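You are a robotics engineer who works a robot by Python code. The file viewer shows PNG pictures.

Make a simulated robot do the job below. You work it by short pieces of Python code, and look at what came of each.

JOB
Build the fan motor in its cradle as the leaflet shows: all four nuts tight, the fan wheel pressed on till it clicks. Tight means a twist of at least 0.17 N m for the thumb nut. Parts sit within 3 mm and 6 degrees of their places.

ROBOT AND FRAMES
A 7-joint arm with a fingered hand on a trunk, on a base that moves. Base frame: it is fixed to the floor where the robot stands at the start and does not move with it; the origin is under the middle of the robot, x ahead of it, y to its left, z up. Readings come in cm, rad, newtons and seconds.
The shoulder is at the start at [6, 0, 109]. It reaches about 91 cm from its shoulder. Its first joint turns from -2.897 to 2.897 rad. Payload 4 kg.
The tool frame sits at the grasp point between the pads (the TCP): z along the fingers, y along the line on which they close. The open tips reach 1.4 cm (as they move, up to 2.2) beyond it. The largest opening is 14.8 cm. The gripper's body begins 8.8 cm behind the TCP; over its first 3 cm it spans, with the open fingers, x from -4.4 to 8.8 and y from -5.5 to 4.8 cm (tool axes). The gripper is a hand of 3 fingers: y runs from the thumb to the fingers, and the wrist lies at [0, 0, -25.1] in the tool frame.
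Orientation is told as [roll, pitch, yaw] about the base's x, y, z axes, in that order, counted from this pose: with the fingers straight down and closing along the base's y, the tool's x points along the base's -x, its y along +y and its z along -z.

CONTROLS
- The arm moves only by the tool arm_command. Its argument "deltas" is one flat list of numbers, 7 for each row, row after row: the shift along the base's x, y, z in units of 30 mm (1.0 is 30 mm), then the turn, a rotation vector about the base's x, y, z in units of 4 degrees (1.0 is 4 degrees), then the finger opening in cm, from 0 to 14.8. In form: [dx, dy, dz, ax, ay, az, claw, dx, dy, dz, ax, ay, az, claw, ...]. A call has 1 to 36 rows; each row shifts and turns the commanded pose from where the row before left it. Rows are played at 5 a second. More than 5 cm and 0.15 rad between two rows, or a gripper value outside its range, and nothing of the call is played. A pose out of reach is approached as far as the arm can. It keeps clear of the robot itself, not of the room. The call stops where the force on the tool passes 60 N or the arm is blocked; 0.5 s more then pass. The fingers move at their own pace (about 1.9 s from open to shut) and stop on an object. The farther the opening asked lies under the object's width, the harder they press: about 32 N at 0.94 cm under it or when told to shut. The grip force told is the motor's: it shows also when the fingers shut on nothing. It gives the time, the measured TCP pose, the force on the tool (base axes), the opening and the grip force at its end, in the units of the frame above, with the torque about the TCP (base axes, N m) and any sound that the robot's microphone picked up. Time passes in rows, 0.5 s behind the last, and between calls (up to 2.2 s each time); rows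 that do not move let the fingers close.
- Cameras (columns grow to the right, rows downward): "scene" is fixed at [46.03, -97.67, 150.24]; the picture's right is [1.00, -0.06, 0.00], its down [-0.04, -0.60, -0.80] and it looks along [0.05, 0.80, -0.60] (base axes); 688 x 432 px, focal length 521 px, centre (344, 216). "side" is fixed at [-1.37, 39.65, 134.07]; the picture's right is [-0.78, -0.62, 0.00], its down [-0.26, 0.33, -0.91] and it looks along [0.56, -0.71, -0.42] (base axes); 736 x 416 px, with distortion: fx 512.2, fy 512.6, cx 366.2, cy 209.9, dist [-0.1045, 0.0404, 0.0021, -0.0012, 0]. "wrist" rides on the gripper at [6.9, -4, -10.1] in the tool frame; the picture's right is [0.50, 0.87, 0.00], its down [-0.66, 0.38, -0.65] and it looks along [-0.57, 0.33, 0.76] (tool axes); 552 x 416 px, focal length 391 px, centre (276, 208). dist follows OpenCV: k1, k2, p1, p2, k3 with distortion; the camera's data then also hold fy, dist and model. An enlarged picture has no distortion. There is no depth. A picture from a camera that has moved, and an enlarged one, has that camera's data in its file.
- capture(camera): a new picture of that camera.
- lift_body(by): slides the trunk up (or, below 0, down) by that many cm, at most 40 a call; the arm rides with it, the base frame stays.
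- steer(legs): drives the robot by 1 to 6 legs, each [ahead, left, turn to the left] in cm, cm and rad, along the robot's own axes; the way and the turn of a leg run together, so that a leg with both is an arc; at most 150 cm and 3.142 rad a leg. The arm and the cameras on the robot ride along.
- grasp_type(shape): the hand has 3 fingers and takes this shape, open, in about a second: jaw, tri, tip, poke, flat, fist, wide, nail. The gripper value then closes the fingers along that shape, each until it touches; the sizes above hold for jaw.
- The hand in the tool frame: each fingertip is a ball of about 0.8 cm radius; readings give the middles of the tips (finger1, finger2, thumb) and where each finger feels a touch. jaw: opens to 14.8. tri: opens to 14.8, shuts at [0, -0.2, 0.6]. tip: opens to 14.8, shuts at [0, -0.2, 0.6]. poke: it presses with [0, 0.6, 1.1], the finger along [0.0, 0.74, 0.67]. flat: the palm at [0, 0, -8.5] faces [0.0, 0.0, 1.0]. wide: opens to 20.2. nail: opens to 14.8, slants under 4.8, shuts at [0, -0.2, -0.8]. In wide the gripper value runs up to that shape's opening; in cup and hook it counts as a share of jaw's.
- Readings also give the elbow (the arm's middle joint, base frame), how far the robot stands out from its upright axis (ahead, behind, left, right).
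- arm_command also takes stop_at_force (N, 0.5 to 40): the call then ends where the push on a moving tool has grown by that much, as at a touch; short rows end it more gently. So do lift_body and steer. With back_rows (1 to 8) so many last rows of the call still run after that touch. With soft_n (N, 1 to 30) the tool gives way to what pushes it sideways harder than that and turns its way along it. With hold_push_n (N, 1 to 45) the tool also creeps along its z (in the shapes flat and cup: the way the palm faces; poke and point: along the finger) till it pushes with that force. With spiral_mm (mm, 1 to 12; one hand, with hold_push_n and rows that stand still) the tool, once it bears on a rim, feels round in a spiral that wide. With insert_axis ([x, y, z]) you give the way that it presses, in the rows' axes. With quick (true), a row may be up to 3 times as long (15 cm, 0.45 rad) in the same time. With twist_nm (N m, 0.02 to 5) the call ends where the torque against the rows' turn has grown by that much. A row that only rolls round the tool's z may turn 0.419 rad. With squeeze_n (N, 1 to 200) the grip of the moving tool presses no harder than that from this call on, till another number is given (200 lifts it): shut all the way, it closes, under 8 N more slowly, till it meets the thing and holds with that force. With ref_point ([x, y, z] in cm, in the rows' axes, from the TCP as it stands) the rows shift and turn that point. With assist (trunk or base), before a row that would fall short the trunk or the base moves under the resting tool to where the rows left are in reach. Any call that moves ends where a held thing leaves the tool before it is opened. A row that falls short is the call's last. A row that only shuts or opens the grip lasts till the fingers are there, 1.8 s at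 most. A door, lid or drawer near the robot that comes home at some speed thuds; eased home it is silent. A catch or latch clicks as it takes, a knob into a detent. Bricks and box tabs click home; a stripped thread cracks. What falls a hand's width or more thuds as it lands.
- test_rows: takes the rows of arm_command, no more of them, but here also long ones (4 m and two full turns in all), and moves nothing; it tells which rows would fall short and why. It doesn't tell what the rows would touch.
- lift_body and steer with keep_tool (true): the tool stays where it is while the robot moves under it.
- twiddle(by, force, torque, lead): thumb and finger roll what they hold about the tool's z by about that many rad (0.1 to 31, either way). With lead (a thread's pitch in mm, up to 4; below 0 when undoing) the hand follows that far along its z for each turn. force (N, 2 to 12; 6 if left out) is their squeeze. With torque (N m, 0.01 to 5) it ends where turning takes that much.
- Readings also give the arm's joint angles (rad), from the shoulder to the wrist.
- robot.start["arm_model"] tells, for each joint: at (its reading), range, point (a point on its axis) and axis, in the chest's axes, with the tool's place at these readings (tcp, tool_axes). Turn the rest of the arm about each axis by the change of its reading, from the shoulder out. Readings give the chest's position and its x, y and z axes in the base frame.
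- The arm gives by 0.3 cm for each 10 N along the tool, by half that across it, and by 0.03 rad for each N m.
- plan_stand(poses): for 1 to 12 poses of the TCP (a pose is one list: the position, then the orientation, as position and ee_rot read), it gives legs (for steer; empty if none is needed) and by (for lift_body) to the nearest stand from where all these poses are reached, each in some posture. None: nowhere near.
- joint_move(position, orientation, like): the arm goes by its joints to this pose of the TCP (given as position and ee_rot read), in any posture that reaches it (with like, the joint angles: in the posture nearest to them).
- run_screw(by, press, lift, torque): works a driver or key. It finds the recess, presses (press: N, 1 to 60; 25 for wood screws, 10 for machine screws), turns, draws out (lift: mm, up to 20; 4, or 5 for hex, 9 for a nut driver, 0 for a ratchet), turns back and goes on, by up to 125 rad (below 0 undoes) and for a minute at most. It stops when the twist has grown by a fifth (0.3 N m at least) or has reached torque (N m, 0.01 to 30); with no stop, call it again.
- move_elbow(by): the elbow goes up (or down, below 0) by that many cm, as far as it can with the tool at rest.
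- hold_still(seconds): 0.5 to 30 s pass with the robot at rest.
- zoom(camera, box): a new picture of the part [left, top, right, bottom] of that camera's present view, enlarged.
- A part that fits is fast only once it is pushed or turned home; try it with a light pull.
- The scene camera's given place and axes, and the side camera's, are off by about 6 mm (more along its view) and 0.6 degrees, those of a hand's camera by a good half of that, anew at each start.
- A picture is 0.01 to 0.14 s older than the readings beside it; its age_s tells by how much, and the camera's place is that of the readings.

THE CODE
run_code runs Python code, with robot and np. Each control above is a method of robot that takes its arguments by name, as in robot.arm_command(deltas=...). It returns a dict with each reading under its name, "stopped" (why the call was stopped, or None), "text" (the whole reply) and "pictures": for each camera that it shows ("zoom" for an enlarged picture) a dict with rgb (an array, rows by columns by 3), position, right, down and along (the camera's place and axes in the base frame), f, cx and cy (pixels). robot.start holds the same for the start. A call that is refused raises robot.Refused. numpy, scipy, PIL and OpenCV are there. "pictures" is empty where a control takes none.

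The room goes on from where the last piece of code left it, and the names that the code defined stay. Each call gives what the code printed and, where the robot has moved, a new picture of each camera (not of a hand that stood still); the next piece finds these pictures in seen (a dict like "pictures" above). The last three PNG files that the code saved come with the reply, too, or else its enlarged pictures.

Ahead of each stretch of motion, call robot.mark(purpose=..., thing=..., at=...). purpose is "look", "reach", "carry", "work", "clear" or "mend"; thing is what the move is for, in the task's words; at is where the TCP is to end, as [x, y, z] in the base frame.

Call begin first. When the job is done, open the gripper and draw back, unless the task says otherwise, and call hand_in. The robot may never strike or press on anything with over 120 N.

Request:
begin()

```text
The code runs in /workdir/runs/start0.
t: 0.0
position: [14.67, -28.82, 111.52]
ee_rot: [0.0, 0.0, 0.001]
force: [-0.5, -0.1, 0.5]
ft_torque: [0.01, 0.01, -0.02]
opening: 14.78
gripper_force: 0.0
shape: jaw
fingertips: [[7.08, 4.16, 0.49], [-7.03, 4.01, 0.56], [-0.03, -8.23, 0.55]]
joint angles: [-0.009, -0.386, -1.011, 2.037, -0.333, 1.332, -2.456]
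elbow: [-4.94, -3.14, 140.68]
trunk travel left (down, up): [-52.5, 6.5]
robot x, y, heading: [0.24, -0.24, -0.001]
stands out: [26.1, 28.5, 30.3, 38.0]
chest position: [-0.03, -0.05, 109.01]
chest axes: [[1.0, 0.0, 0.0001], [0.0, 1.0, 0.0], [-0.0001, 0.0, 1.0]]
at 0 s; pictures: scene, wrist, side
```

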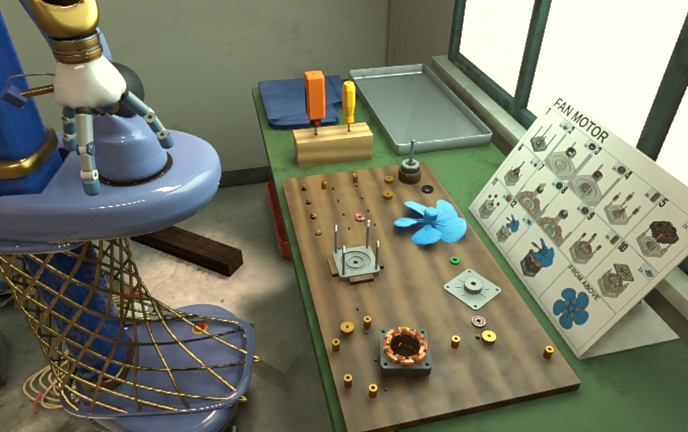

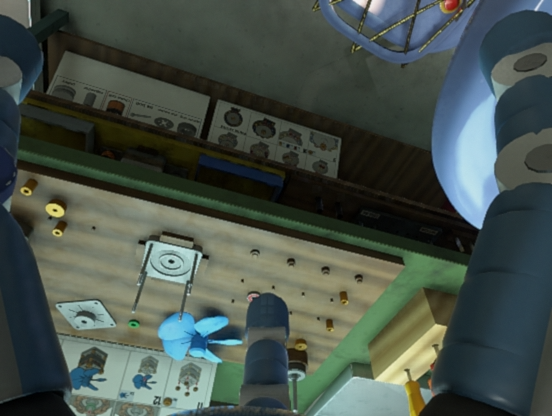

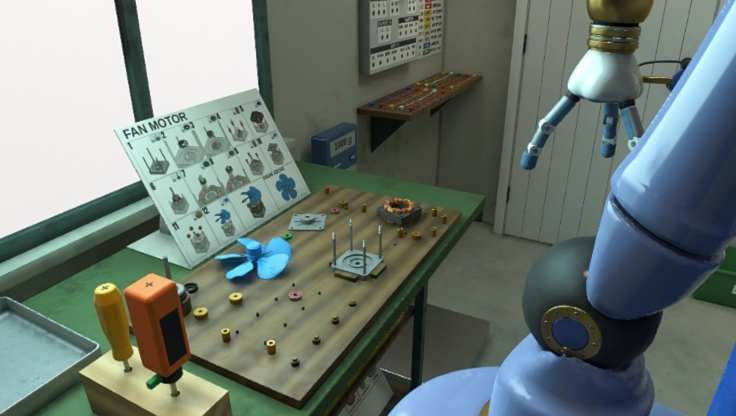

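```python
from PIL import Image
import cv2
print(robot.start.keys())
for k,v in robot.start.items():
    if k not in('pictures','text'): print(k, v)
def Z(cam, box, name=None):
    r=robot.zoom(camera=cam, box=box)
    p=r['pictures']['zoom']
    if name: Image.fromarray(p['rgb']).save(name)
    return p
p=Z('side',[105,80,315,275],'a.png'); print(p['rgb'].shape, {k:v for k,v in p.items() if k!='rgb'})
p=Z('scene',[465,90,688,365],'b.png'); print(p['rgb'].shape)
```

```text
dict_keys(['stopped', 'text', 't', 'position', 'ee_rot', 'force', 'ft_torque', 'opening', 'gripper_force', 'shape', 'fingertips', 'joint angles', 'elbow', 'trunk travel left (down, up)', 'robot x, y, heading', 'stands out', 'chest position', 'chest axes', 'pictures', 'arm_model'])
stopped None
t 0.0
position [14.67, -28.82, 111.52]
ee_rot [0.0, 0.0, 0.001]
force [-0.5, -0.1, 0.5]
ft_torque [0.01, 0.01, -0.02]
opening 14.78
gripper_force 0.0
shape jaw
fingertips [[7.08, 4.16, 0.49], [-7.03, 4.01, 0.56], [-0.03, -8.23, 0.55]]
joint angles [-0.009, -0.386, -1.011, 2.037, -0.333, 1.332, -2.456]
elbow [-4.94, -3.14, 140.68]
trunk travel left (down, up) [-52.5, 6.5]
robot x, y, heading [0.24, -0.24, -0.001]
stands out [26.1, 28.5, 30.3, 38.0]
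chest position [-0.03, -0.05, 109.01]
chest axes [[1.0, 0.0, 0.0001], [0.0, 1.0, 0.0], [-0.0001, 0.0, 1.0]]
arm_model {'at': [-0.00908, -0.38502, -1.01089, 2.03628, -0.33371, 1.33081, -2.45568], 'range': [[-2.86234, 2.86234], [-1.46608, 2.05949], [-2.56563, 2.56563], [0.03491, 2.56563], [-2.86234, 2.86234], [-2.00713, 2.00713], [-3.00197, 3.00197]], 'point': [[6.01, 0.0, -16.17], [6.01, 0.0, 0.02], [2.22, -0.04, 9.38], [-4.81, -3.19, 31.94], [1.16, -12.36, 32.83], [14.69, -28.89, 27.6], [14.69, -28.89, 20.6]], 'axis': [[-0.0001, 0.0, -1.0], [-0.0091, 1.0, 0.0], [-0.3755, -0.0034, 0.9268], [0.7804, 0.5383, 0.3182], [0.6154, -0.7515, -0.2379], [0.7737, 0.6335, 0.0], [-0.0001, 0.0002, -1.0]], 'slides': [False, False, False, False, False, False, False], 'tcp': [14.69, -28.89, 2.53], 'tool_axes': [[-1.0, -0.0001, 0.0001], [-0.0001, 1.0, 0.0002], [-0.0001, 0.0002, -1.0]]}
(416, 736, 3) {'position': array([ -1.37,  39.65, 134.07]), 'right': array([-0.7828, -0.6222,  0.    ]), 'down': array([-0.2621,  0.3297, -0.907 ]), 'along': array([ 0.5644, -0.71  , -0.4212]), 'f': 1061.4, 'cx': 700.1, 'cy': 278.4, 'age_s': 0.113}
(432, 688, 3)
at 0 s; pictures: a.png, b.png
```

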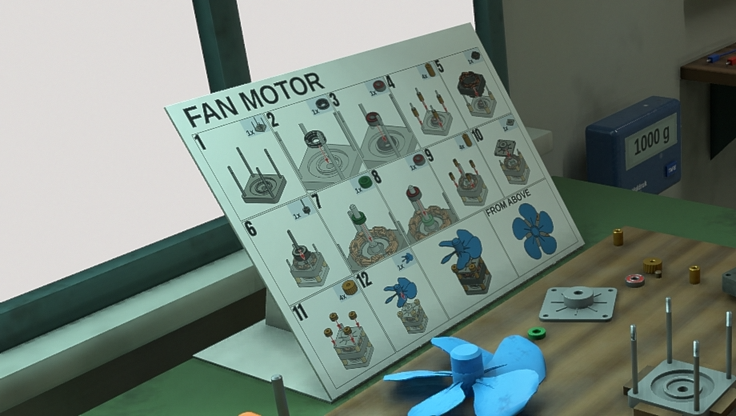

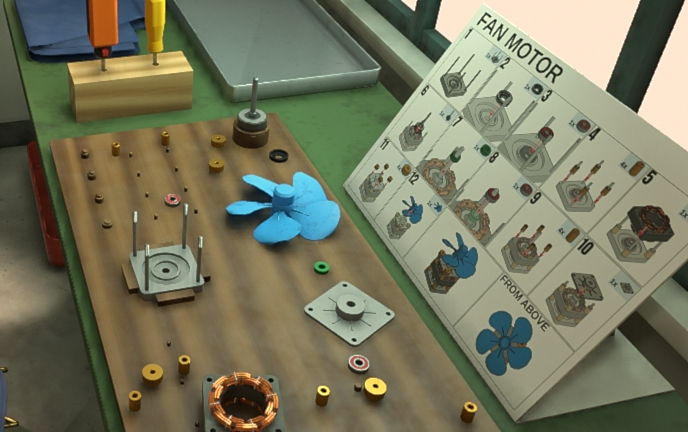

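```python
p=Z('side',[115,110,238,180],'a.png')
p=Z('side',[180,85,303,155],'b.png')
p=Z('side',[140,150,263,220],'c.png')
```

```text
at 0 s; pictures: a.png, b.png, c.png
```

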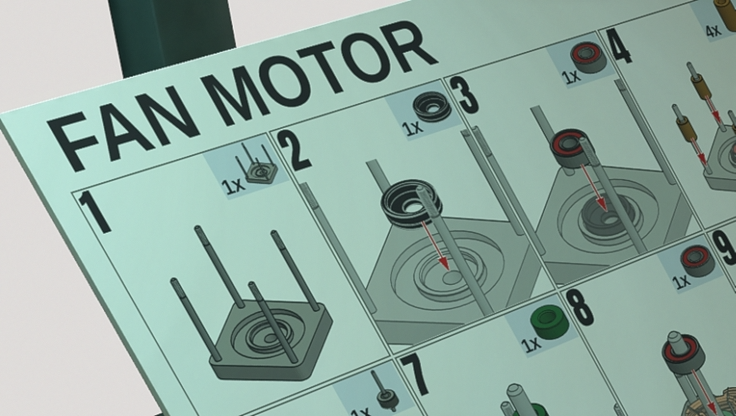

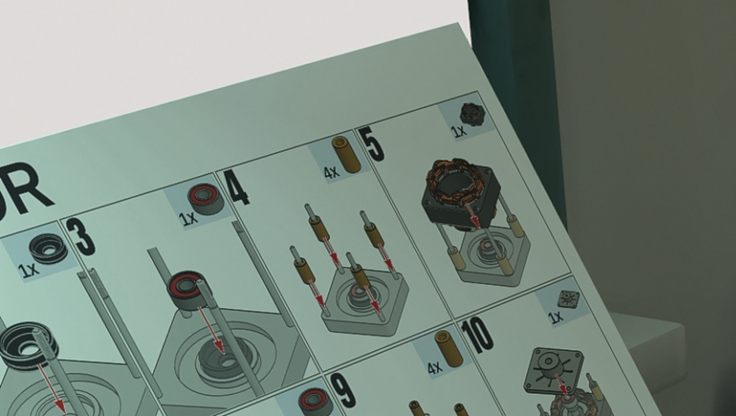

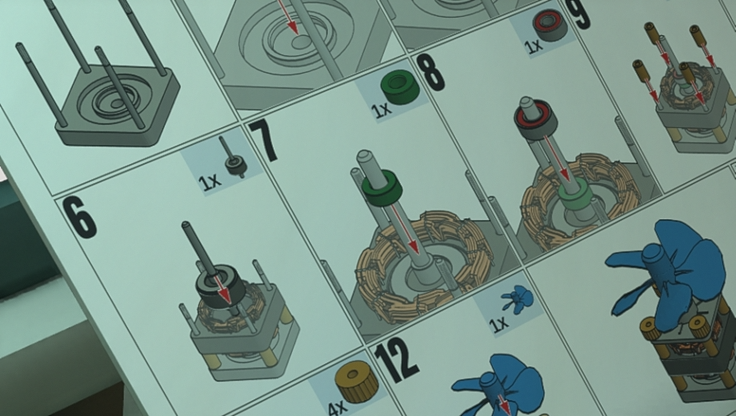

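```python
p=Z('side',[190,125,313,195],'a.png')
p=Z('side',[165,190,288,260],'b.png')
p=Z('scene',[500,110,615,182],'c.png')
```

```text
at 0 s; pictures: a.png, b.png, c.png
```

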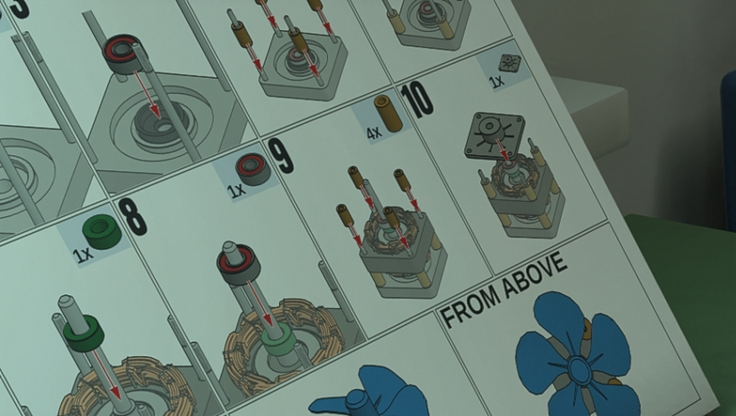

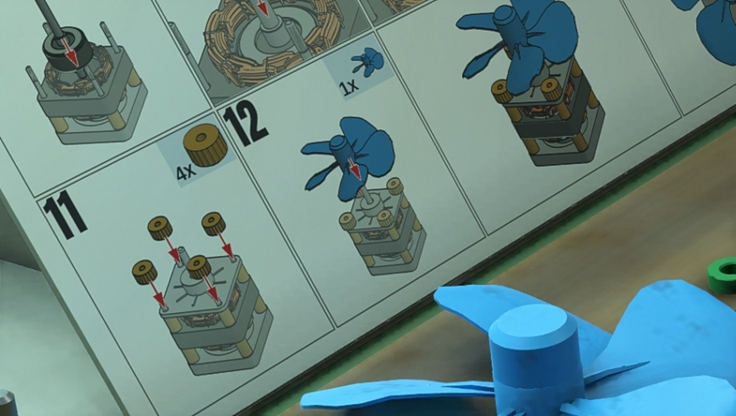

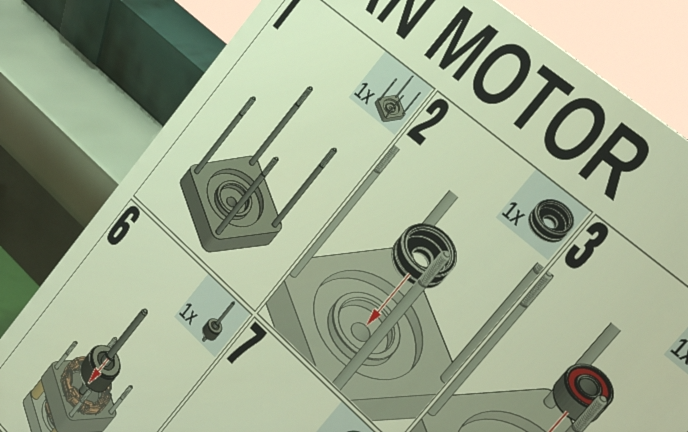

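```python
p=Z('scene',[573,165,688,262],'a.png')
p=Z('scene',[490,165,605,237],'b.png')
p=Z('scene',[545,220,660,292],'c.png')
```

```text
at 0 s; pictures: a.png, b.png, c.png
```

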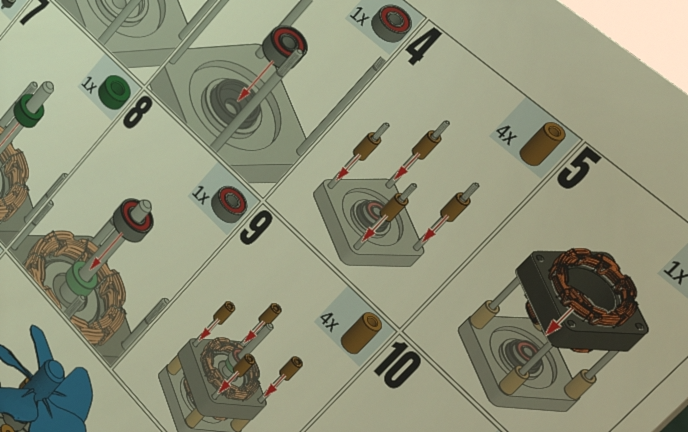

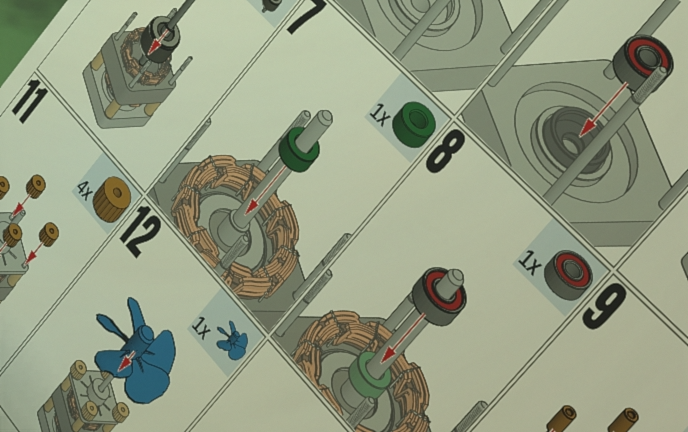

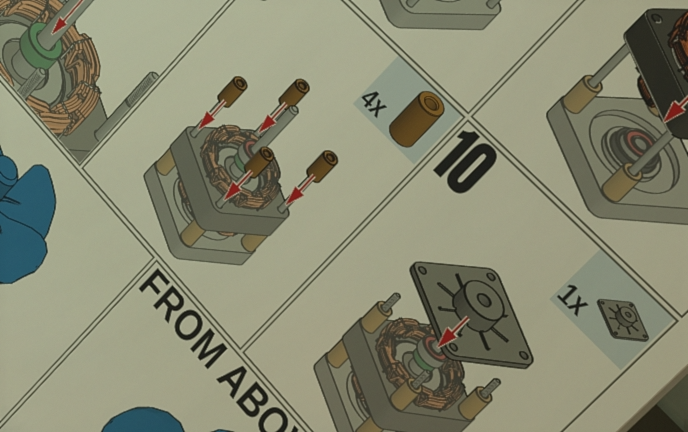

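```python
p=Z('scene',[285,165,400,237],'a.png')
p=Z('scene',[365,135,480,207],'b.png')
p=Z('scene',[305,215,420,287],'c.png')
```

```text
at 0 s; pictures: a.png, b.png, c.png
```

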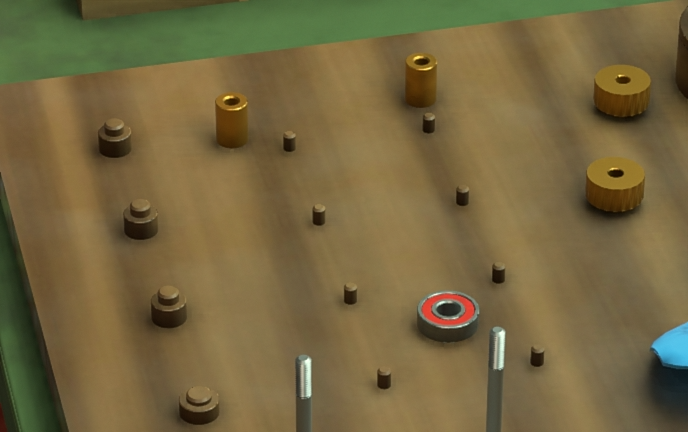

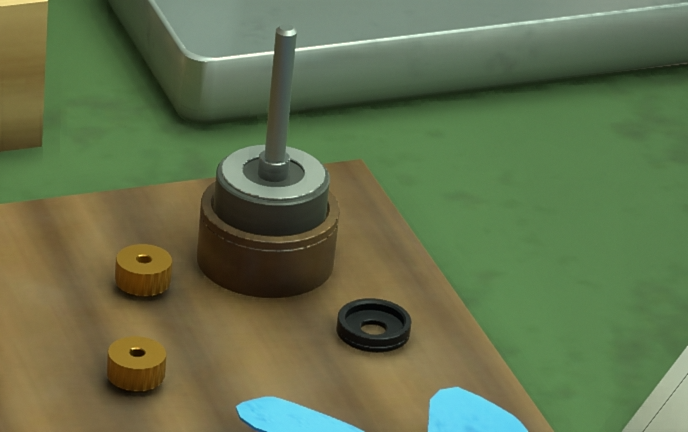

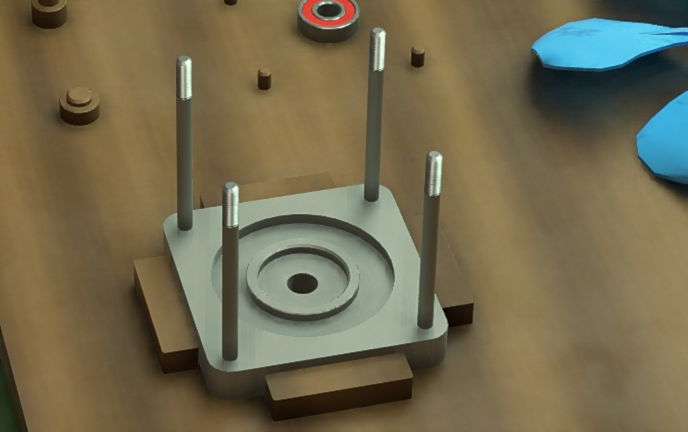

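```python
p=Z('scene',[320,310,450,402],'a.png')
p=Z('scene',[435,290,570,375],'b.png')
p=Z('scene',[385,195,510,310],'c.png')
```

```text
at 0 s; pictures: a.png, b.png, c.png
```

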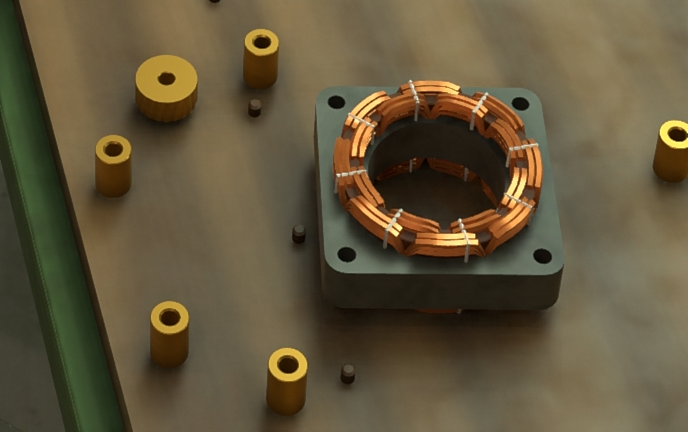

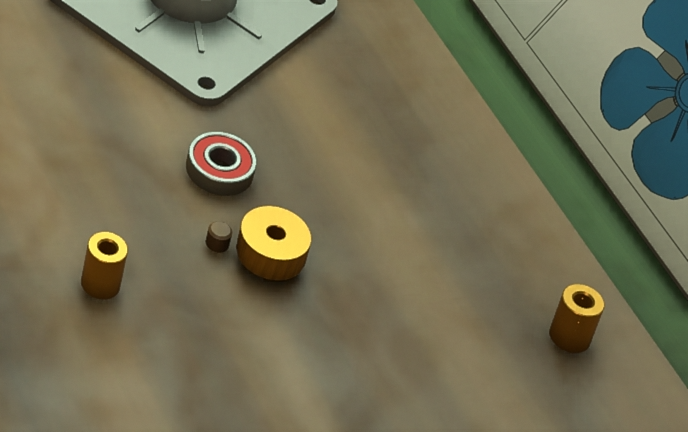

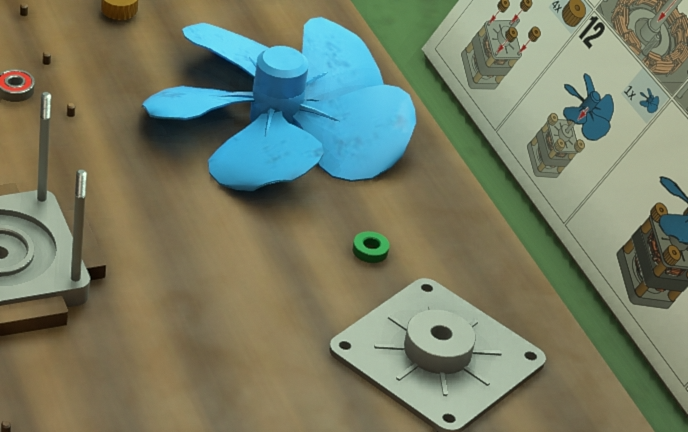

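```python
p=Z('side',[300,212,423,290],'a.png')
p=Z('side',[330,180,453,250],'b.png')
p=Z('side',[150,250,290,355],'c.png')
```

```text
at 0 s; pictures: a.png, b.png, c.png
```

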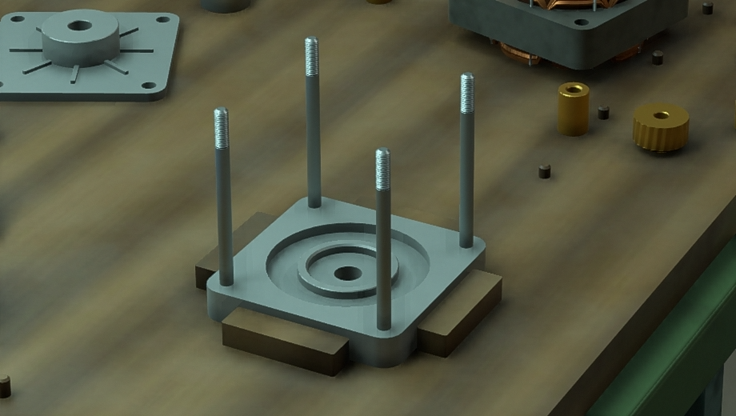

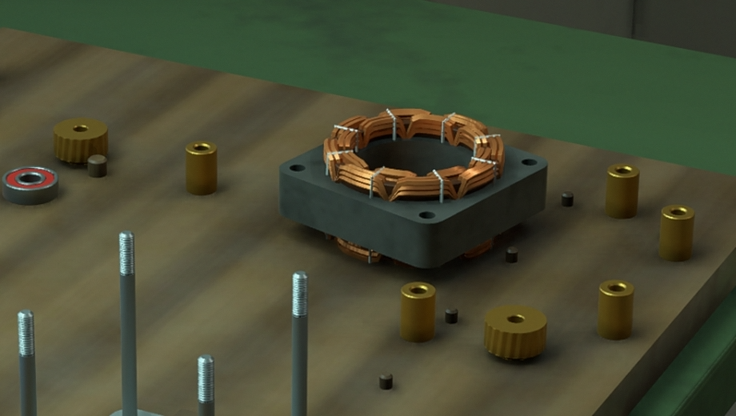

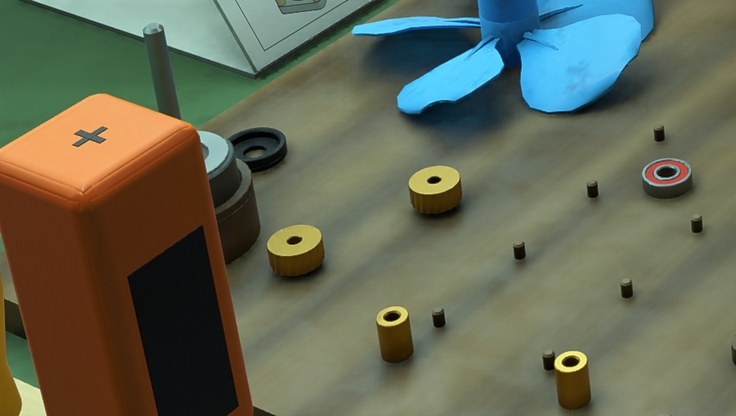

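```python
import pickle, os
from scipy.spatial.transform import Rotation as Rot
from scipy.optimize import least_squares
np.set_printoptions(precision=3,suppress=True,linewidth=150)
P={}
P['s1']=Z('scene',[285,165,400,237]);P['s2']=Z('scene',[365,135,480,207]);P['s3']=Z('scene',[305,215,420,287])
P['s4']=Z('scene',[320,310,450,402]);P['s5']=Z('scene',[435,290,570,375]);P['s6']=Z('scene',[385,195,510,310])
P['d1']=Z('side',[300,212,423,290]);P['d2']=Z('side',[330,180,453,250]);P['d3']=Z('side',[150,250,290,355])
P['d4']=Z('side',[240,175,363,250],'a.png');P['d5']=Z('side',[200,215,323,290],'b.png');P['d6']=Z('side',[250,290,373,380],'c.png')
def ray(p,u,v):
    d=p['right']*(u-p['cx'])/p['f']+p['down']*(v-p['cy'])/p['f']+p['along']
    return np.array(p['position'],float), d/np.linalg.norm(d)
def tri(obs):
    A=np.zeros((3,3));b=np.zeros(3);R=[]
    for p,u,v in obs:
        o,d=ray(p,u,v);M=np.eye(3)-np.outer(d,d);A+=M;b+=M@o;R.append((o,d))
    x=np.linalg.solve(A,b)
    return x,[np.linalg.norm(np.cross(x-o,d)) for o,d in R]
def onz(p,u,v,z):
    o,d=ray(p,u,v);return o+d*(z-o[2])/d[2]
def proj(p,X):
    d=np.array(X,float)-p['position'];z=d@p['along']
    return np.stack([p['cx']+p['f']*(d@p['right'])/z,p['cy']+p['f']*(d@p['down'])/z],-1)
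for n,o in dict(studA=[('s3',184,58),('d1',383,150)],studB=[('s3',378,30),('d1',221,110)],studC=[('s3',434,153),('d1',311,39)],studD=[('s3',231,184),('d1',467,75)],
   footA=[('s3',185,228),('d1',384,327)],footB=[('s3',372,199),('d1',226,283)],footC=[('s3',426,326),('d1',315,205)],footD=[('s3',230,358),('d1',466,245)],hole=[('s3',302,283),('d1',347,273)],
   brg1=[('s1',448,309),('d3',667,172)],nut1=[('s1',622,79),('d3',294,240)],nut2=[('s1',616,173),('d3',434,180)],sp1=[('s1',231,101),('d3',571,361)],sp2=[('s1',421,61),('d3',392,316)],
   rotor=[('s2',286,31),('d3',153,28)],nut3=[('s4',166,78),('d2',516,319)],sp3=[('s4',261,41),('d2',418,290)],sp4=[('s4',113,149),('d2',616,288)],sp5=[('s4',169,317),('d2',677,212)],sp6=[('s4',287,364),('d2',623,171)],
   sp7=[('s5',107,246),('d2',201,148)],nut4=[('s5',275,232),('d2',81,126)],brg2=[('s5',222,156),('d2',30,178)]).items():
    print(n,*tri([(P[a],u,v) for a,u,v in o]))
```

```text
studA [ 48.809 -22.543  91.231] [np.float64(0.29502746687015885), np.float64(0.29502746687015996)]
studB [ 54.94  -21.42   91.188] [np.float64(0.247278119048297), np.float64(0.2472781190482966)]
studC [ 56.013 -27.494  91.235] [np.float64(0.2328780102906879), np.float64(0.23287801029069827)]
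studD [ 49.895 -28.615  91.275] [np.float64(0.2855423937157396), np.float64(0.2855423937157173)]
footA [ 48.776 -22.545  84.35 ] [np.float64(0.2852047452413457), np.float64(0.28520474524133943)]
footB [ 54.941 -21.416  84.307] [np.float64(0.2359565485833268), np.float64(0.23595654858333226)]
footC [ 56.011 -27.563  84.364] [np.float64(0.24438794847085904), np.float64(0.24438794847086157)]
footD [ 49.863 -28.653  84.392] [np.float64(0.273219055197154), np.float64(0.27321905519713535)]
hole [ 52.374 -24.977  84.005] [np.float64(0.25365712241745736), np.float64(0.2536571224174483)]
brg1 [ 54.446 -10.514  83.743] [np.float64(0.2544755969083134), np.float64(0.25447559690829685)]
nut1 [62.454  3.231 84.232] [np.float64(0.1694061969154443), np.float64(0.1694061969154409)]
nut2 [61.374 -3.195 84.263] [np.float64(0.1937350655393019), np.float64(0.19373506553928205)]
sp1 [47.14   1.653 84.78 ] [np.float64(0.29302643145669083), np.float64(0.29302643145670965)]
sp2 [54.651  4.159 84.727] [np.float64(0.22686687840755773), np.float64(0.22686687840756406)]
rotor [67.648  4.802 93.248] [np.float64(0.06551830309335911), np.float64(0.06551830309338513)]
nut3 [ 49.692 -41.092  84.618] [np.float64(0.2941505294940205), np.float64(0.29415052949401227)]
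sp3 [ 53.124 -40.024  85.096] [np.float64(0.25990815220732305), np.float64(0.2599081522073435)]
sp4 [ 47.697 -44.468  85.115] [np.float64(0.2883019842647682), np.float64(0.2883019842647664)]
sp5 [ 49.151 -51.178  85.152] [np.float64(0.2617084711748204), np.float64(0.2617084711748209)]
sp6 [ 52.665 -53.089  85.147] [np.float64(0.25399120326589897), np.float64(0.2539912032659051)]
sp7 [ 66.795 -44.862  85.051] [np.float64(0.17777890709265143), np.float64(0.1777789070926244)]
nut4 [ 72.406 -44.239  84.625] [np.float64(0.11153588778808107), np.float64(0.11153588778810188)]
brg2 [ 71.827 -40.442  83.892] [np.float64(0.14558349809539864), np.float64(0.14558349809542923)]
at 0 s; pictures: a.png, b.png, c.png
```

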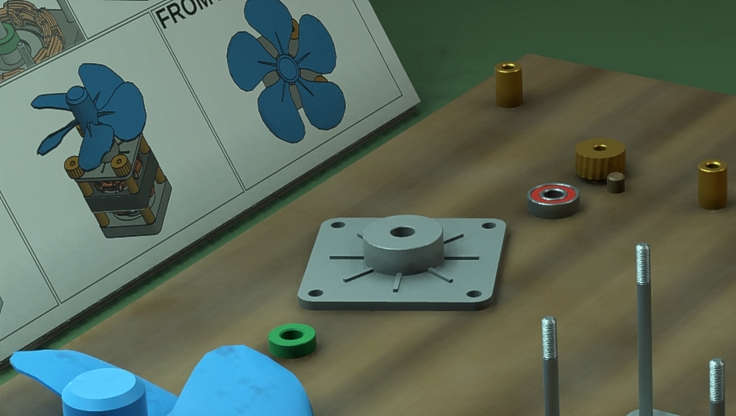

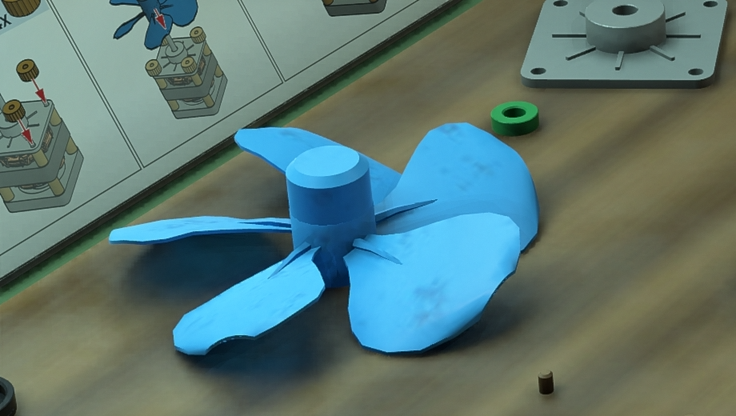

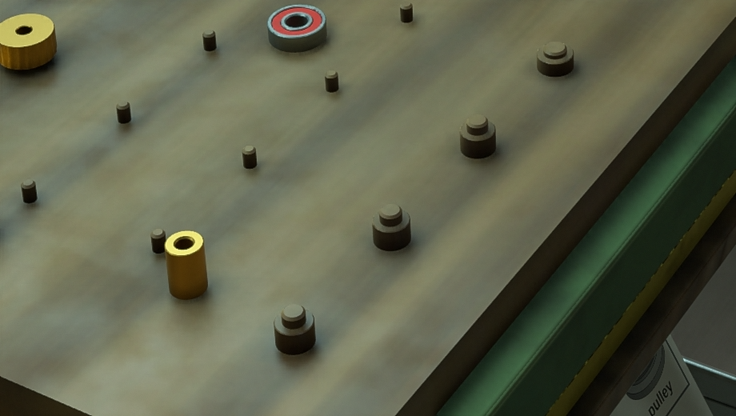

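```python
P['h1']=Z('scene',[20,40,240,205],'a.png');P['h2']=Z('side',[490,30,710,180],'b.png');P['w0']=Z('wrist',[110,215,250,320],'c.png')
print({k:v for k,v in robot.start['pictures']['wrist'].items() if k!='rgb'})
print({k:v for k,v in robot.start['pictures']['scene'].items() if k!='rgb'})
print({k:v for k,v in robot.start['pictures']['side'].items() if k!='rgb'})
print(robot.start['text'])
```

```text
{'position': array([  7.87, -32.92, 121.59]), 'right': array([-0.5  ,  0.866,  0.001]), 'down': array([0.655, 0.378, 0.654]), 'along': array([ 0.566,  0.327, -0.757]), 'f': 390.9, 'cx': 276.0, 'cy': 208.0, 'age_s': 0.032}
{'position': array([ 46.03, -97.67, 150.24]), 'right': array([ 0.998, -0.06 ,  0.   ]), 'down': array([-0.036, -0.602, -0.798]), 'along': array([ 0.048,  0.796, -0.603]), 'f': 520.9, 'cx': 344.0, 'cy': 216.0, 'age_s': 0.062}
{'position': array([ -1.37,  39.65, 134.07]), 'right': array([-0.783, -0.622,  0.   ]), 'down': array([-0.262,  0.33 , -0.907]), 'along': array([ 0.564, -0.71 , -0.421]), 'f': 512.2, 'cx': 366.2, 'cy': 209.9, 'fy': 512.6, 'dist': array([-0.104,  0.04 ,  0.002, -0.001,  0.   ]), 'model': 'radial', 'age_s': 0.113}
t: 0.0
position: [14.67, -28.82, 111.52]
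ee_rot: [0.0, 0.0, 0.001]
force: [-0.5, -0.1, 0.5]
ft_torque: [0.01, 0.01, -0.02]
opening: 14.78
gripper_force: 0.0
shape: jaw
fingertips: [[7.08, 4.16, 0.49], [-7.03, 4.01, 0.56], [-0.03, -8.23, 0.55]]
joint angles: [-0.009, -0.386, -1.011, 2.037, -0.333, 1.332, -2.456]
elbow: [-4.94, -3.14, 140.68]
trunk travel left (down, up): [-52.5, 6.5]
robot x, y, heading: [0.24, -0.24, -0.001]
stands out: [26.1, 28.5, 30.3, 38.0]
chest position: [-0.03, -0.05, 109.01]
chest axes: [[1.0, 0.0, 0.0001], [0.0, 1.0, 0.0], [-0.0001, 0.0, 1.0]]
at 0 s; pictures: a.png, b.png, c.png
```

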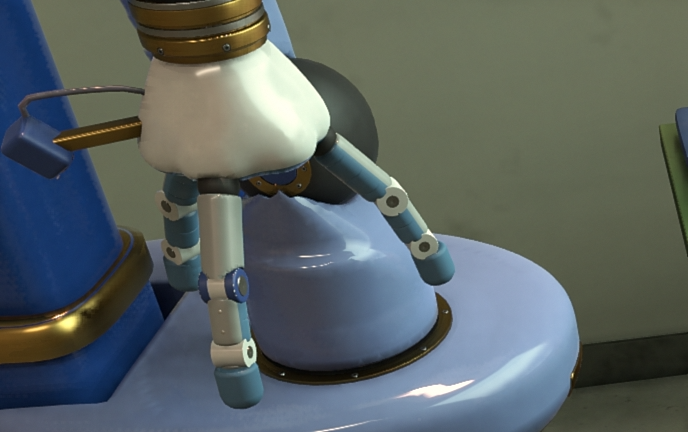

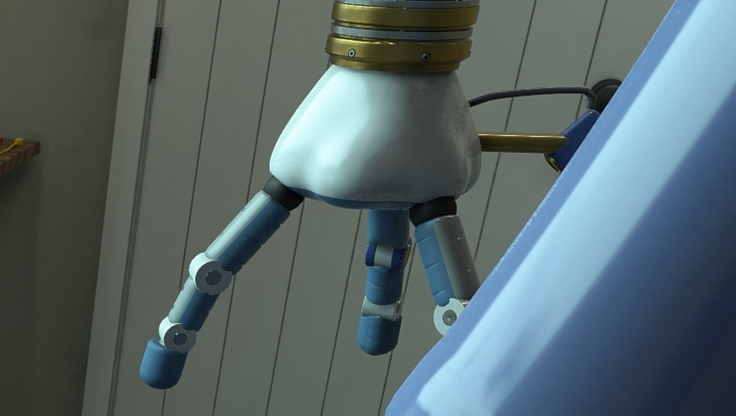

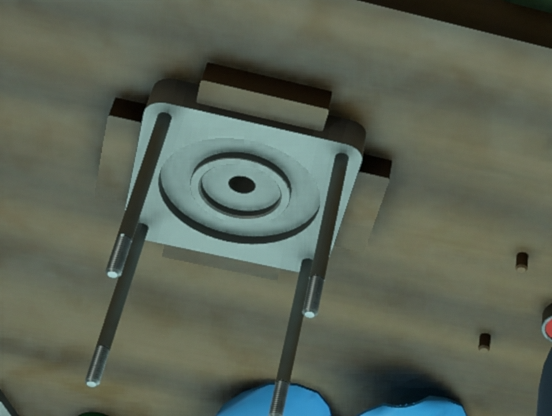

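```python
for n,o in dict(sp8=[('s5',583,299),('d4',508,67)],green=[('s6',371,242),('d4',292,334)],lid=[('s6',440,333),('d4',402,232)],lidh1=[('s6',427,288),('d4',315,293)],lidh2=[('s6',345,345),('d4',474,294)],lidh3=[('s6',448,418),('d4',489,225)],lidh4=[('s6',531,356),('d4',338,225)],
  fan=[('s6',283,58),('d5',327,160)],cup=[('s2',374,318),('d3',256,146)],st1=[('s4',336,102),('d2',427,215)],st2=[('s4',520,104),('d2',297,168)],st4=[('s4',346,255),('d2',529,162)],
  f2base=[('h1',325,145),('h2',283,190)],f2j2=[('h1',395,198),('h2',210,270)],f2j3=[('h1',427,243),('h2',177,333)],f2tip=[('h1',436,268),('h2',161,370)],thtip=[('h1',240,387),('h2',377,337)]).items():
    print(n,*tri([(P[a],u,v) for a,u,v in o]))
S=robot.start['pictures']['scene']
print('board corners',onz(S,283,179,83),onz(S,425,162,83),onz(S,580,384,83),onz(S,343,428,83))
print('table edge',onz(S,252,90,81.3),onz(S,331,428,81.3))
poses=[[67.6,4.8,88,0,0,0],[81,-48,84,0,0,0],[47,1.6,84,0,0,0],[49,-51,84,0,0,0],[52.4,-25,105,0,0,0],[72,-44,84,0,0,0],[70,-2,84,0,0,0]]
print(robot.plan_stand(poses=poses)['text'])
```

```text
sp8 [ 80.924 -47.664  85.   ] [np.float64(0.09710089868700116), np.float64(0.09710089868702565)]
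green [ 71.423 -24.97   83.731] [np.float64(0.15163765243274974), np.float64(0.15163765243276123)]
lid [ 72.877 -32.561  84.73 ] [np.float64(0.09627125165221931), np.float64(0.0962712516522298)]
lidh1 [ 73.524 -28.225  83.511] [np.float64(0.12081232689383124), np.float64(0.12081232689382951)]
lidh2 [ 68.533 -32.002  83.572] [np.float64(0.17235237470790765), np.float64(0.1723523747078919)]
lidh3 [ 72.253 -36.937  83.609] [np.float64(0.12573760514296242), np.float64(0.12573760514295793)]
lidh4 [ 77.276 -33.169  83.523] [np.float64(0.11641485351858762), np.float64(0.1164148535185929)]
fan [ 68.743 -13.88   87.281] [np.float64(0.13000379100940984), np.float64(0.13000379100941342)]
cup [70.837 -0.462 83.564] [np.float64(0.20021382832511833), np.float64(0.20021382832513684)]
st1 [ 55.294 -43.677  86.028] [np.float64(0.24128235170594187), np.float64(0.24128235170594795)]
st2 [ 61.51  -44.075  85.986] [np.float64(0.19088634079539504), np.float64(0.19088634079539435)]
st4 [ 54.872 -49.859  86.055] [np.float64(0.22607049711806024), np.float64(0.22607049711805807)]
f2base [ 18.952 -28.259 120.034] [np.float64(0.6815668588782109), np.float64(0.681566858878209)]
f2j2 [ 21.383 -26.682 116.016] [np.float64(0.6751330396930393), np.float64(0.6751330396930302)]
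f2j3 [ 22.305 -25.882 112.723] [np.float64(0.6709020573538713), np.float64(0.670902057353871)]
f2tip [ 22.479 -25.311 110.799] [np.float64(0.5032125412320652), np.float64(0.5032125412320659)]
thtip [ 14.99  -37.28  110.891] [np.float64(0.49496687475187595), np.float64(0.49496687475187234)]
board corners [37.868  6.465 83.   ] [72.779 12.093 83.   ] [ 84.213 -52.737  83.   ] [ 48.299 -57.701  83.   ]
table edge [25.934 62.485 81.3  ] [ 46.648 -56.587  81.3  ]
legs: [[30.0, -30.0, 0.0]]
by: -20.0
at 0 s; pictures: scene, wrist, side
```

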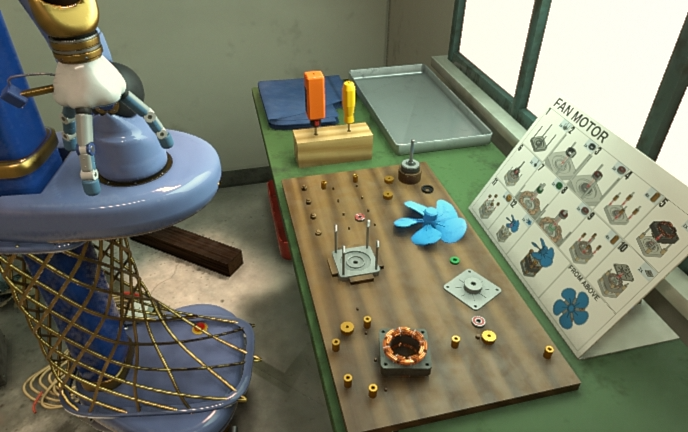

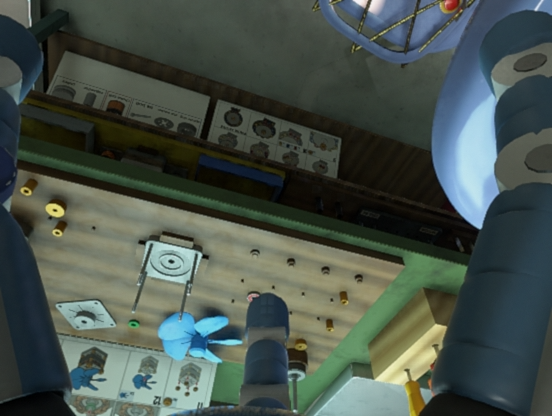

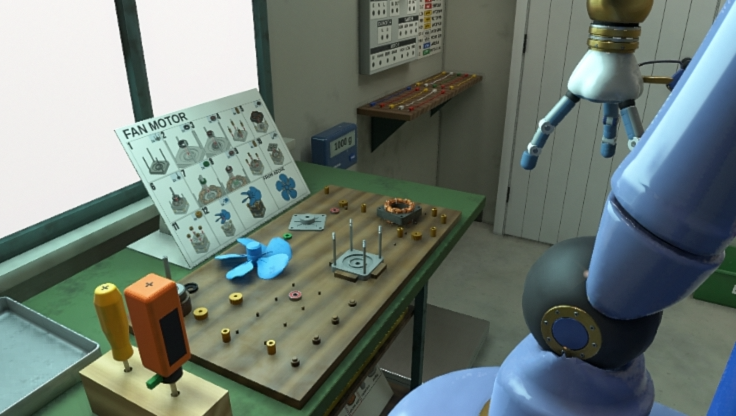

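```python
P['h3']=Z('scene',[45,130,160,202],'a.png');P['h4']=Z('side',[500,100,623,172],'b.png');P['w1']=Z('wrist',[195,285,335,390],'c.png')
AM=robot.start['arm_model']
q0=np.array(AM['at']);AX=np.array(AM['axis']);PT=np.array(AM['point']);RNG=np.array(AM['range'])
T0=np.array(AM['tcp']);R0=np.array(AM['tool_axes']).T
def fk(q):
    R=np.eye(3);t=np.zeros(3);pts=[]
    for i in range(7):
        Ri=Rot.from_rotvec(AX[i]/np.linalg.norm(AX[i])*(q[i]-q0[i])).as_matrix()
        pts.append(R@PT[i]+t)
        t=R@(PT[i]-Ri@PT[i])+t;R=R@Ri
    return R@T0+t,R@R0,pts
for e in [0.035,0.2,0.4,0.6,0.8,1.0,2.0,2.56]:
    q=q0.copy();q[3]=e;x,R,pts=fk(q);print(e,np.linalg.norm(pts[5]-pts[1]))
```

```text
0.035 66.1211655069839
0.2 66.4023315622645
0.4 66.13784758068977
0.6 65.21279553013278
0.8 63.63642950135939
1.0 61.42452079594129
2.0 41.81549090349423
2.56 25.943967802127272
at 0 s; pictures: a.png, b.png, c.png
```

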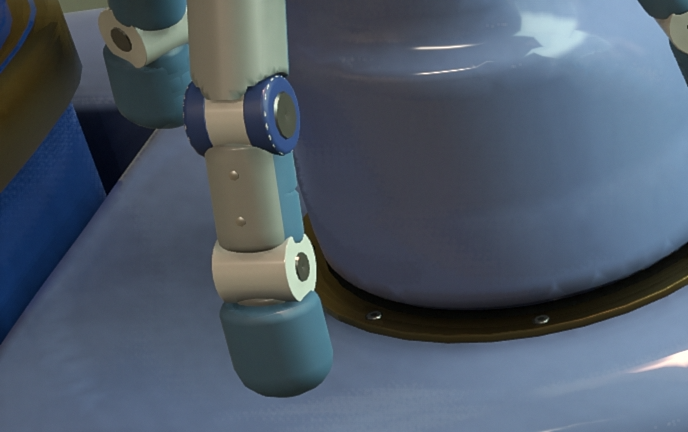

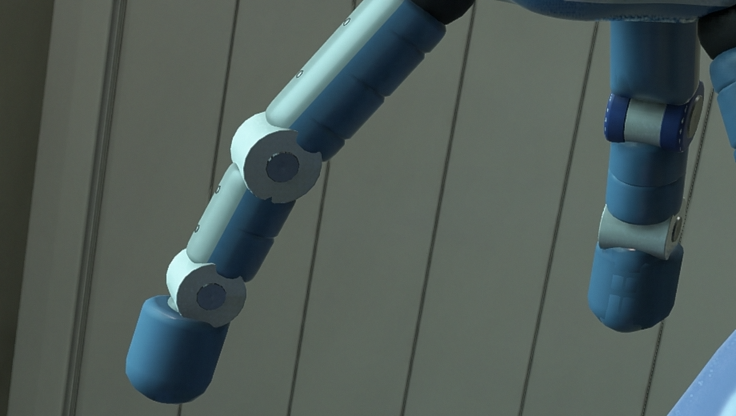

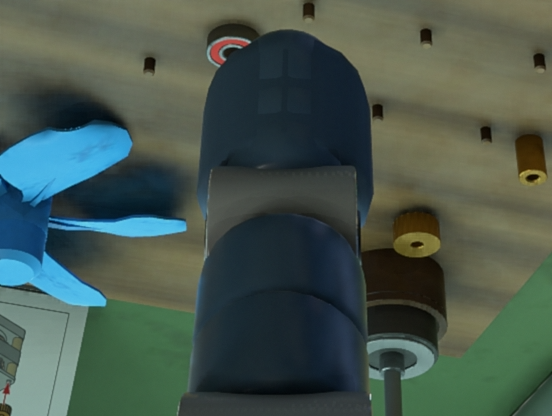

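```python
RD=np.diag([-1.,1,-1])
def Rof(rpy): return Rot.from_euler('xyz',rpy).as_matrix()@RD
def show(r):
    print('\n'.join(l for l in r['text'].split('\n') if not l.startswith(('chest','stands','trunk','elbow','shape'))))
LOG=[]
th=0.174;V=np.array([[np.sin(th),-(1-np.cos(th))],[1-np.cos(th),np.sin(th)]])/th
leg=np.linalg.solve(V,[13.4,-35.9]);print(leg)
P['w0full']=robot.start['pictures']['wrist']
P['w0a']=Z('wrist',[0,165,140,270]);P['w0b']=Z('wrist',[235,235,375,340]);P['w0c']=Z('wrist',[40,275,180,380])
robot.mark(purpose='reach',thing='bearing cup',at=[33,-61.7,111.5])
r=robot.grasp_type(shape='nail');show(r)
r=robot.steer(legs=[[leg[0],leg[1],th]]);print(r['text']);LAST=r
```

```text
[ 10.243 -36.975]
t: 0.9
position: [14.67, -28.82, 111.52]
ee_rot: [0.0, 0.0, 0.001]
force: [0.1, 0.5, 0.3]
ft_torque: [0.0, 0.0, 0.01]
opening: 14.78
gripper_force: 0.0
fingertips: [[7.08, 4.16, 0.49], [-7.03, 4.01, 0.56], [-0.03, -8.23, 0.55]]
joint angles: [-0.009, -0.386, -1.011, 2.037, -0.333, 1.332, -2.456]
robot x, y, heading: [0.24, -0.24, -0.001]
t: 3.6
position: [33.3, -62.16, 111.56]
ee_rot: [-0.001, 0.002, 0.185]
force: [0.4, 0.5, -1.7]
ft_torque: [0.01, 0.0, 0.0]
opening: 14.78
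gripper_force: 0.0
shape: nail
fingertips: [[7.08, 4.16, 0.49], [-7.03, 4.01, 0.56], [-0.03, -8.23, 0.55]]
joint angles: [-0.009, -0.386, -1.011, 2.037, -0.333, 1.332, -2.456]
elbow: [9.34, -40.42, 140.87]
trunk travel left (down, up): [-52.5, 6.5]
robot x, y, heading: [13.33, -36.69, 0.185]
stands out: [26.1, 32.8, 32.4, 38.0]
chest position: [13.51, -36.39, 109.02]
chest axes: [[0.9828, 0.1845, -0.0001], [-0.1845, 0.9828, -0.0001], [0.0001, 0.0001, 1.0]]
at 4 s; pictures: scene, wrist, side, 042_zoom.png, 043_zoom.png, 044_zoom.png
```

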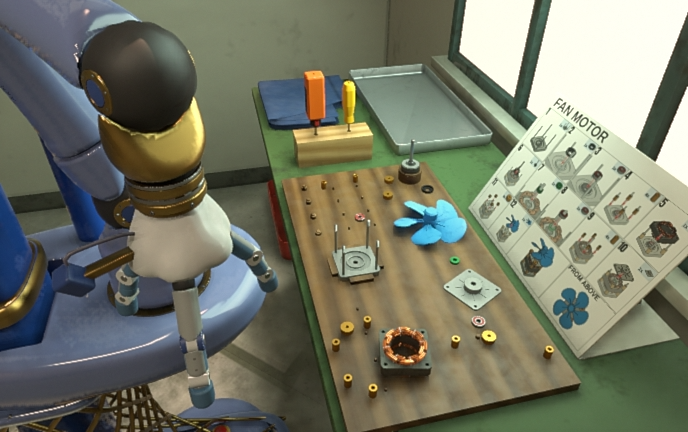

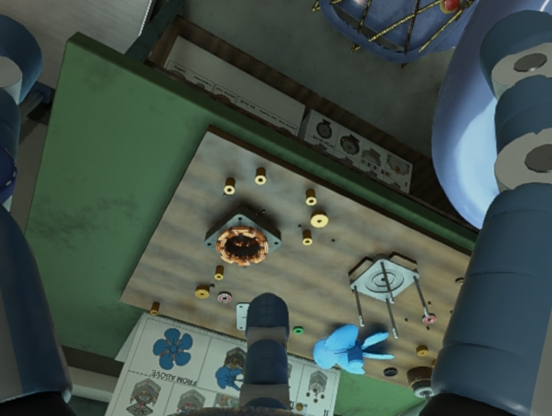

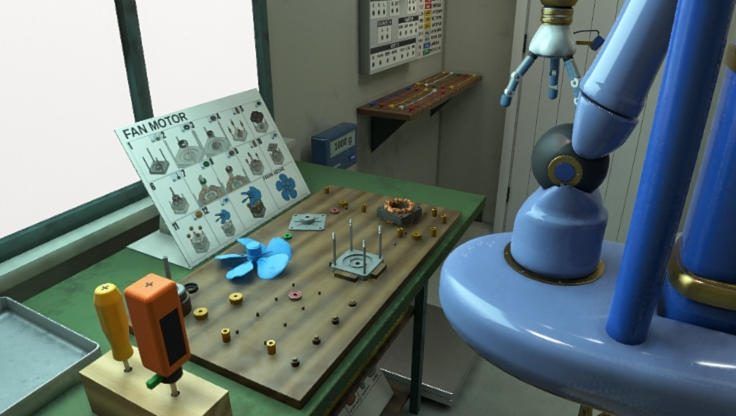

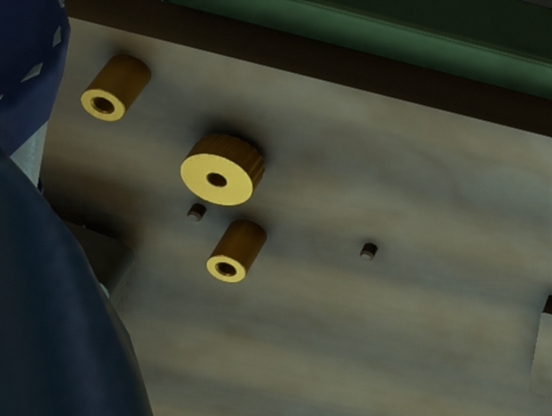

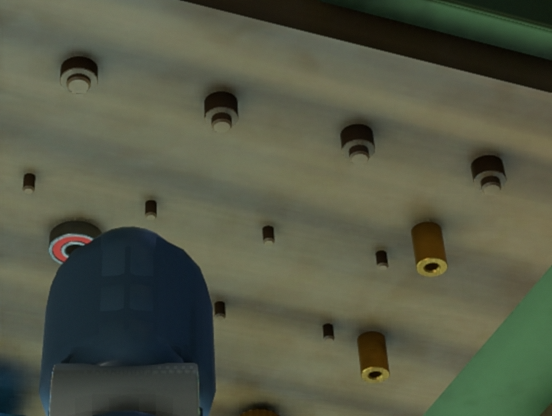

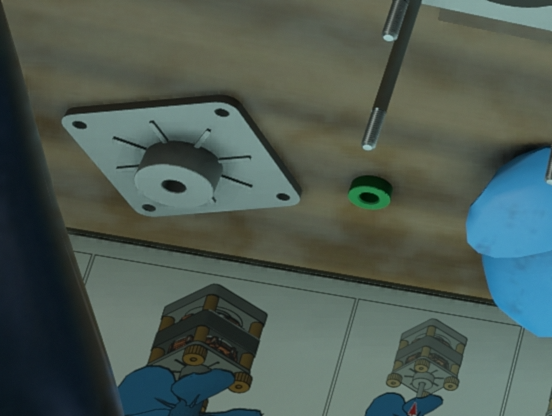

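```python
P['wAa']=Z('wrist',[190,160,345,277],'a.png');P['wAb']=Z('wrist',[325,240,465,345],'b.png');P['wAc']=Z('wrist',[135,230,315,345],'c.png');P['wAd']=Z('wrist',[305,305,445,410])
RA=LAST
print({k:v for k,v in P['wAa'].items() if k!='rgb'})
print({k:v for k,v in LAST['pictures']['wrist'].items() if k!='rgb'})
```

```text
{'position': array([ 27.33, -67.26, 121.56]), 'right': array([-0.651,  0.759,  0.001]), 'down': array([0.575, 0.492, 0.654]), 'along': array([ 0.496,  0.426, -0.757]), 'f': 1389.8, 'cx': 306.2, 'cy': 170.7, 'age_s': 0.051}
Traceback (most recent call last):
  File "code13", line 5, in <module>
    print({k:v for k,v in LAST['pictures']['wrist'].items() if k!='rgb'})
                          ~~~~~~~~~~~~~~~~^^^^^^^^^
KeyError: 'wrist'
at 4 s; pictures: a.png, b.png, c.png
```

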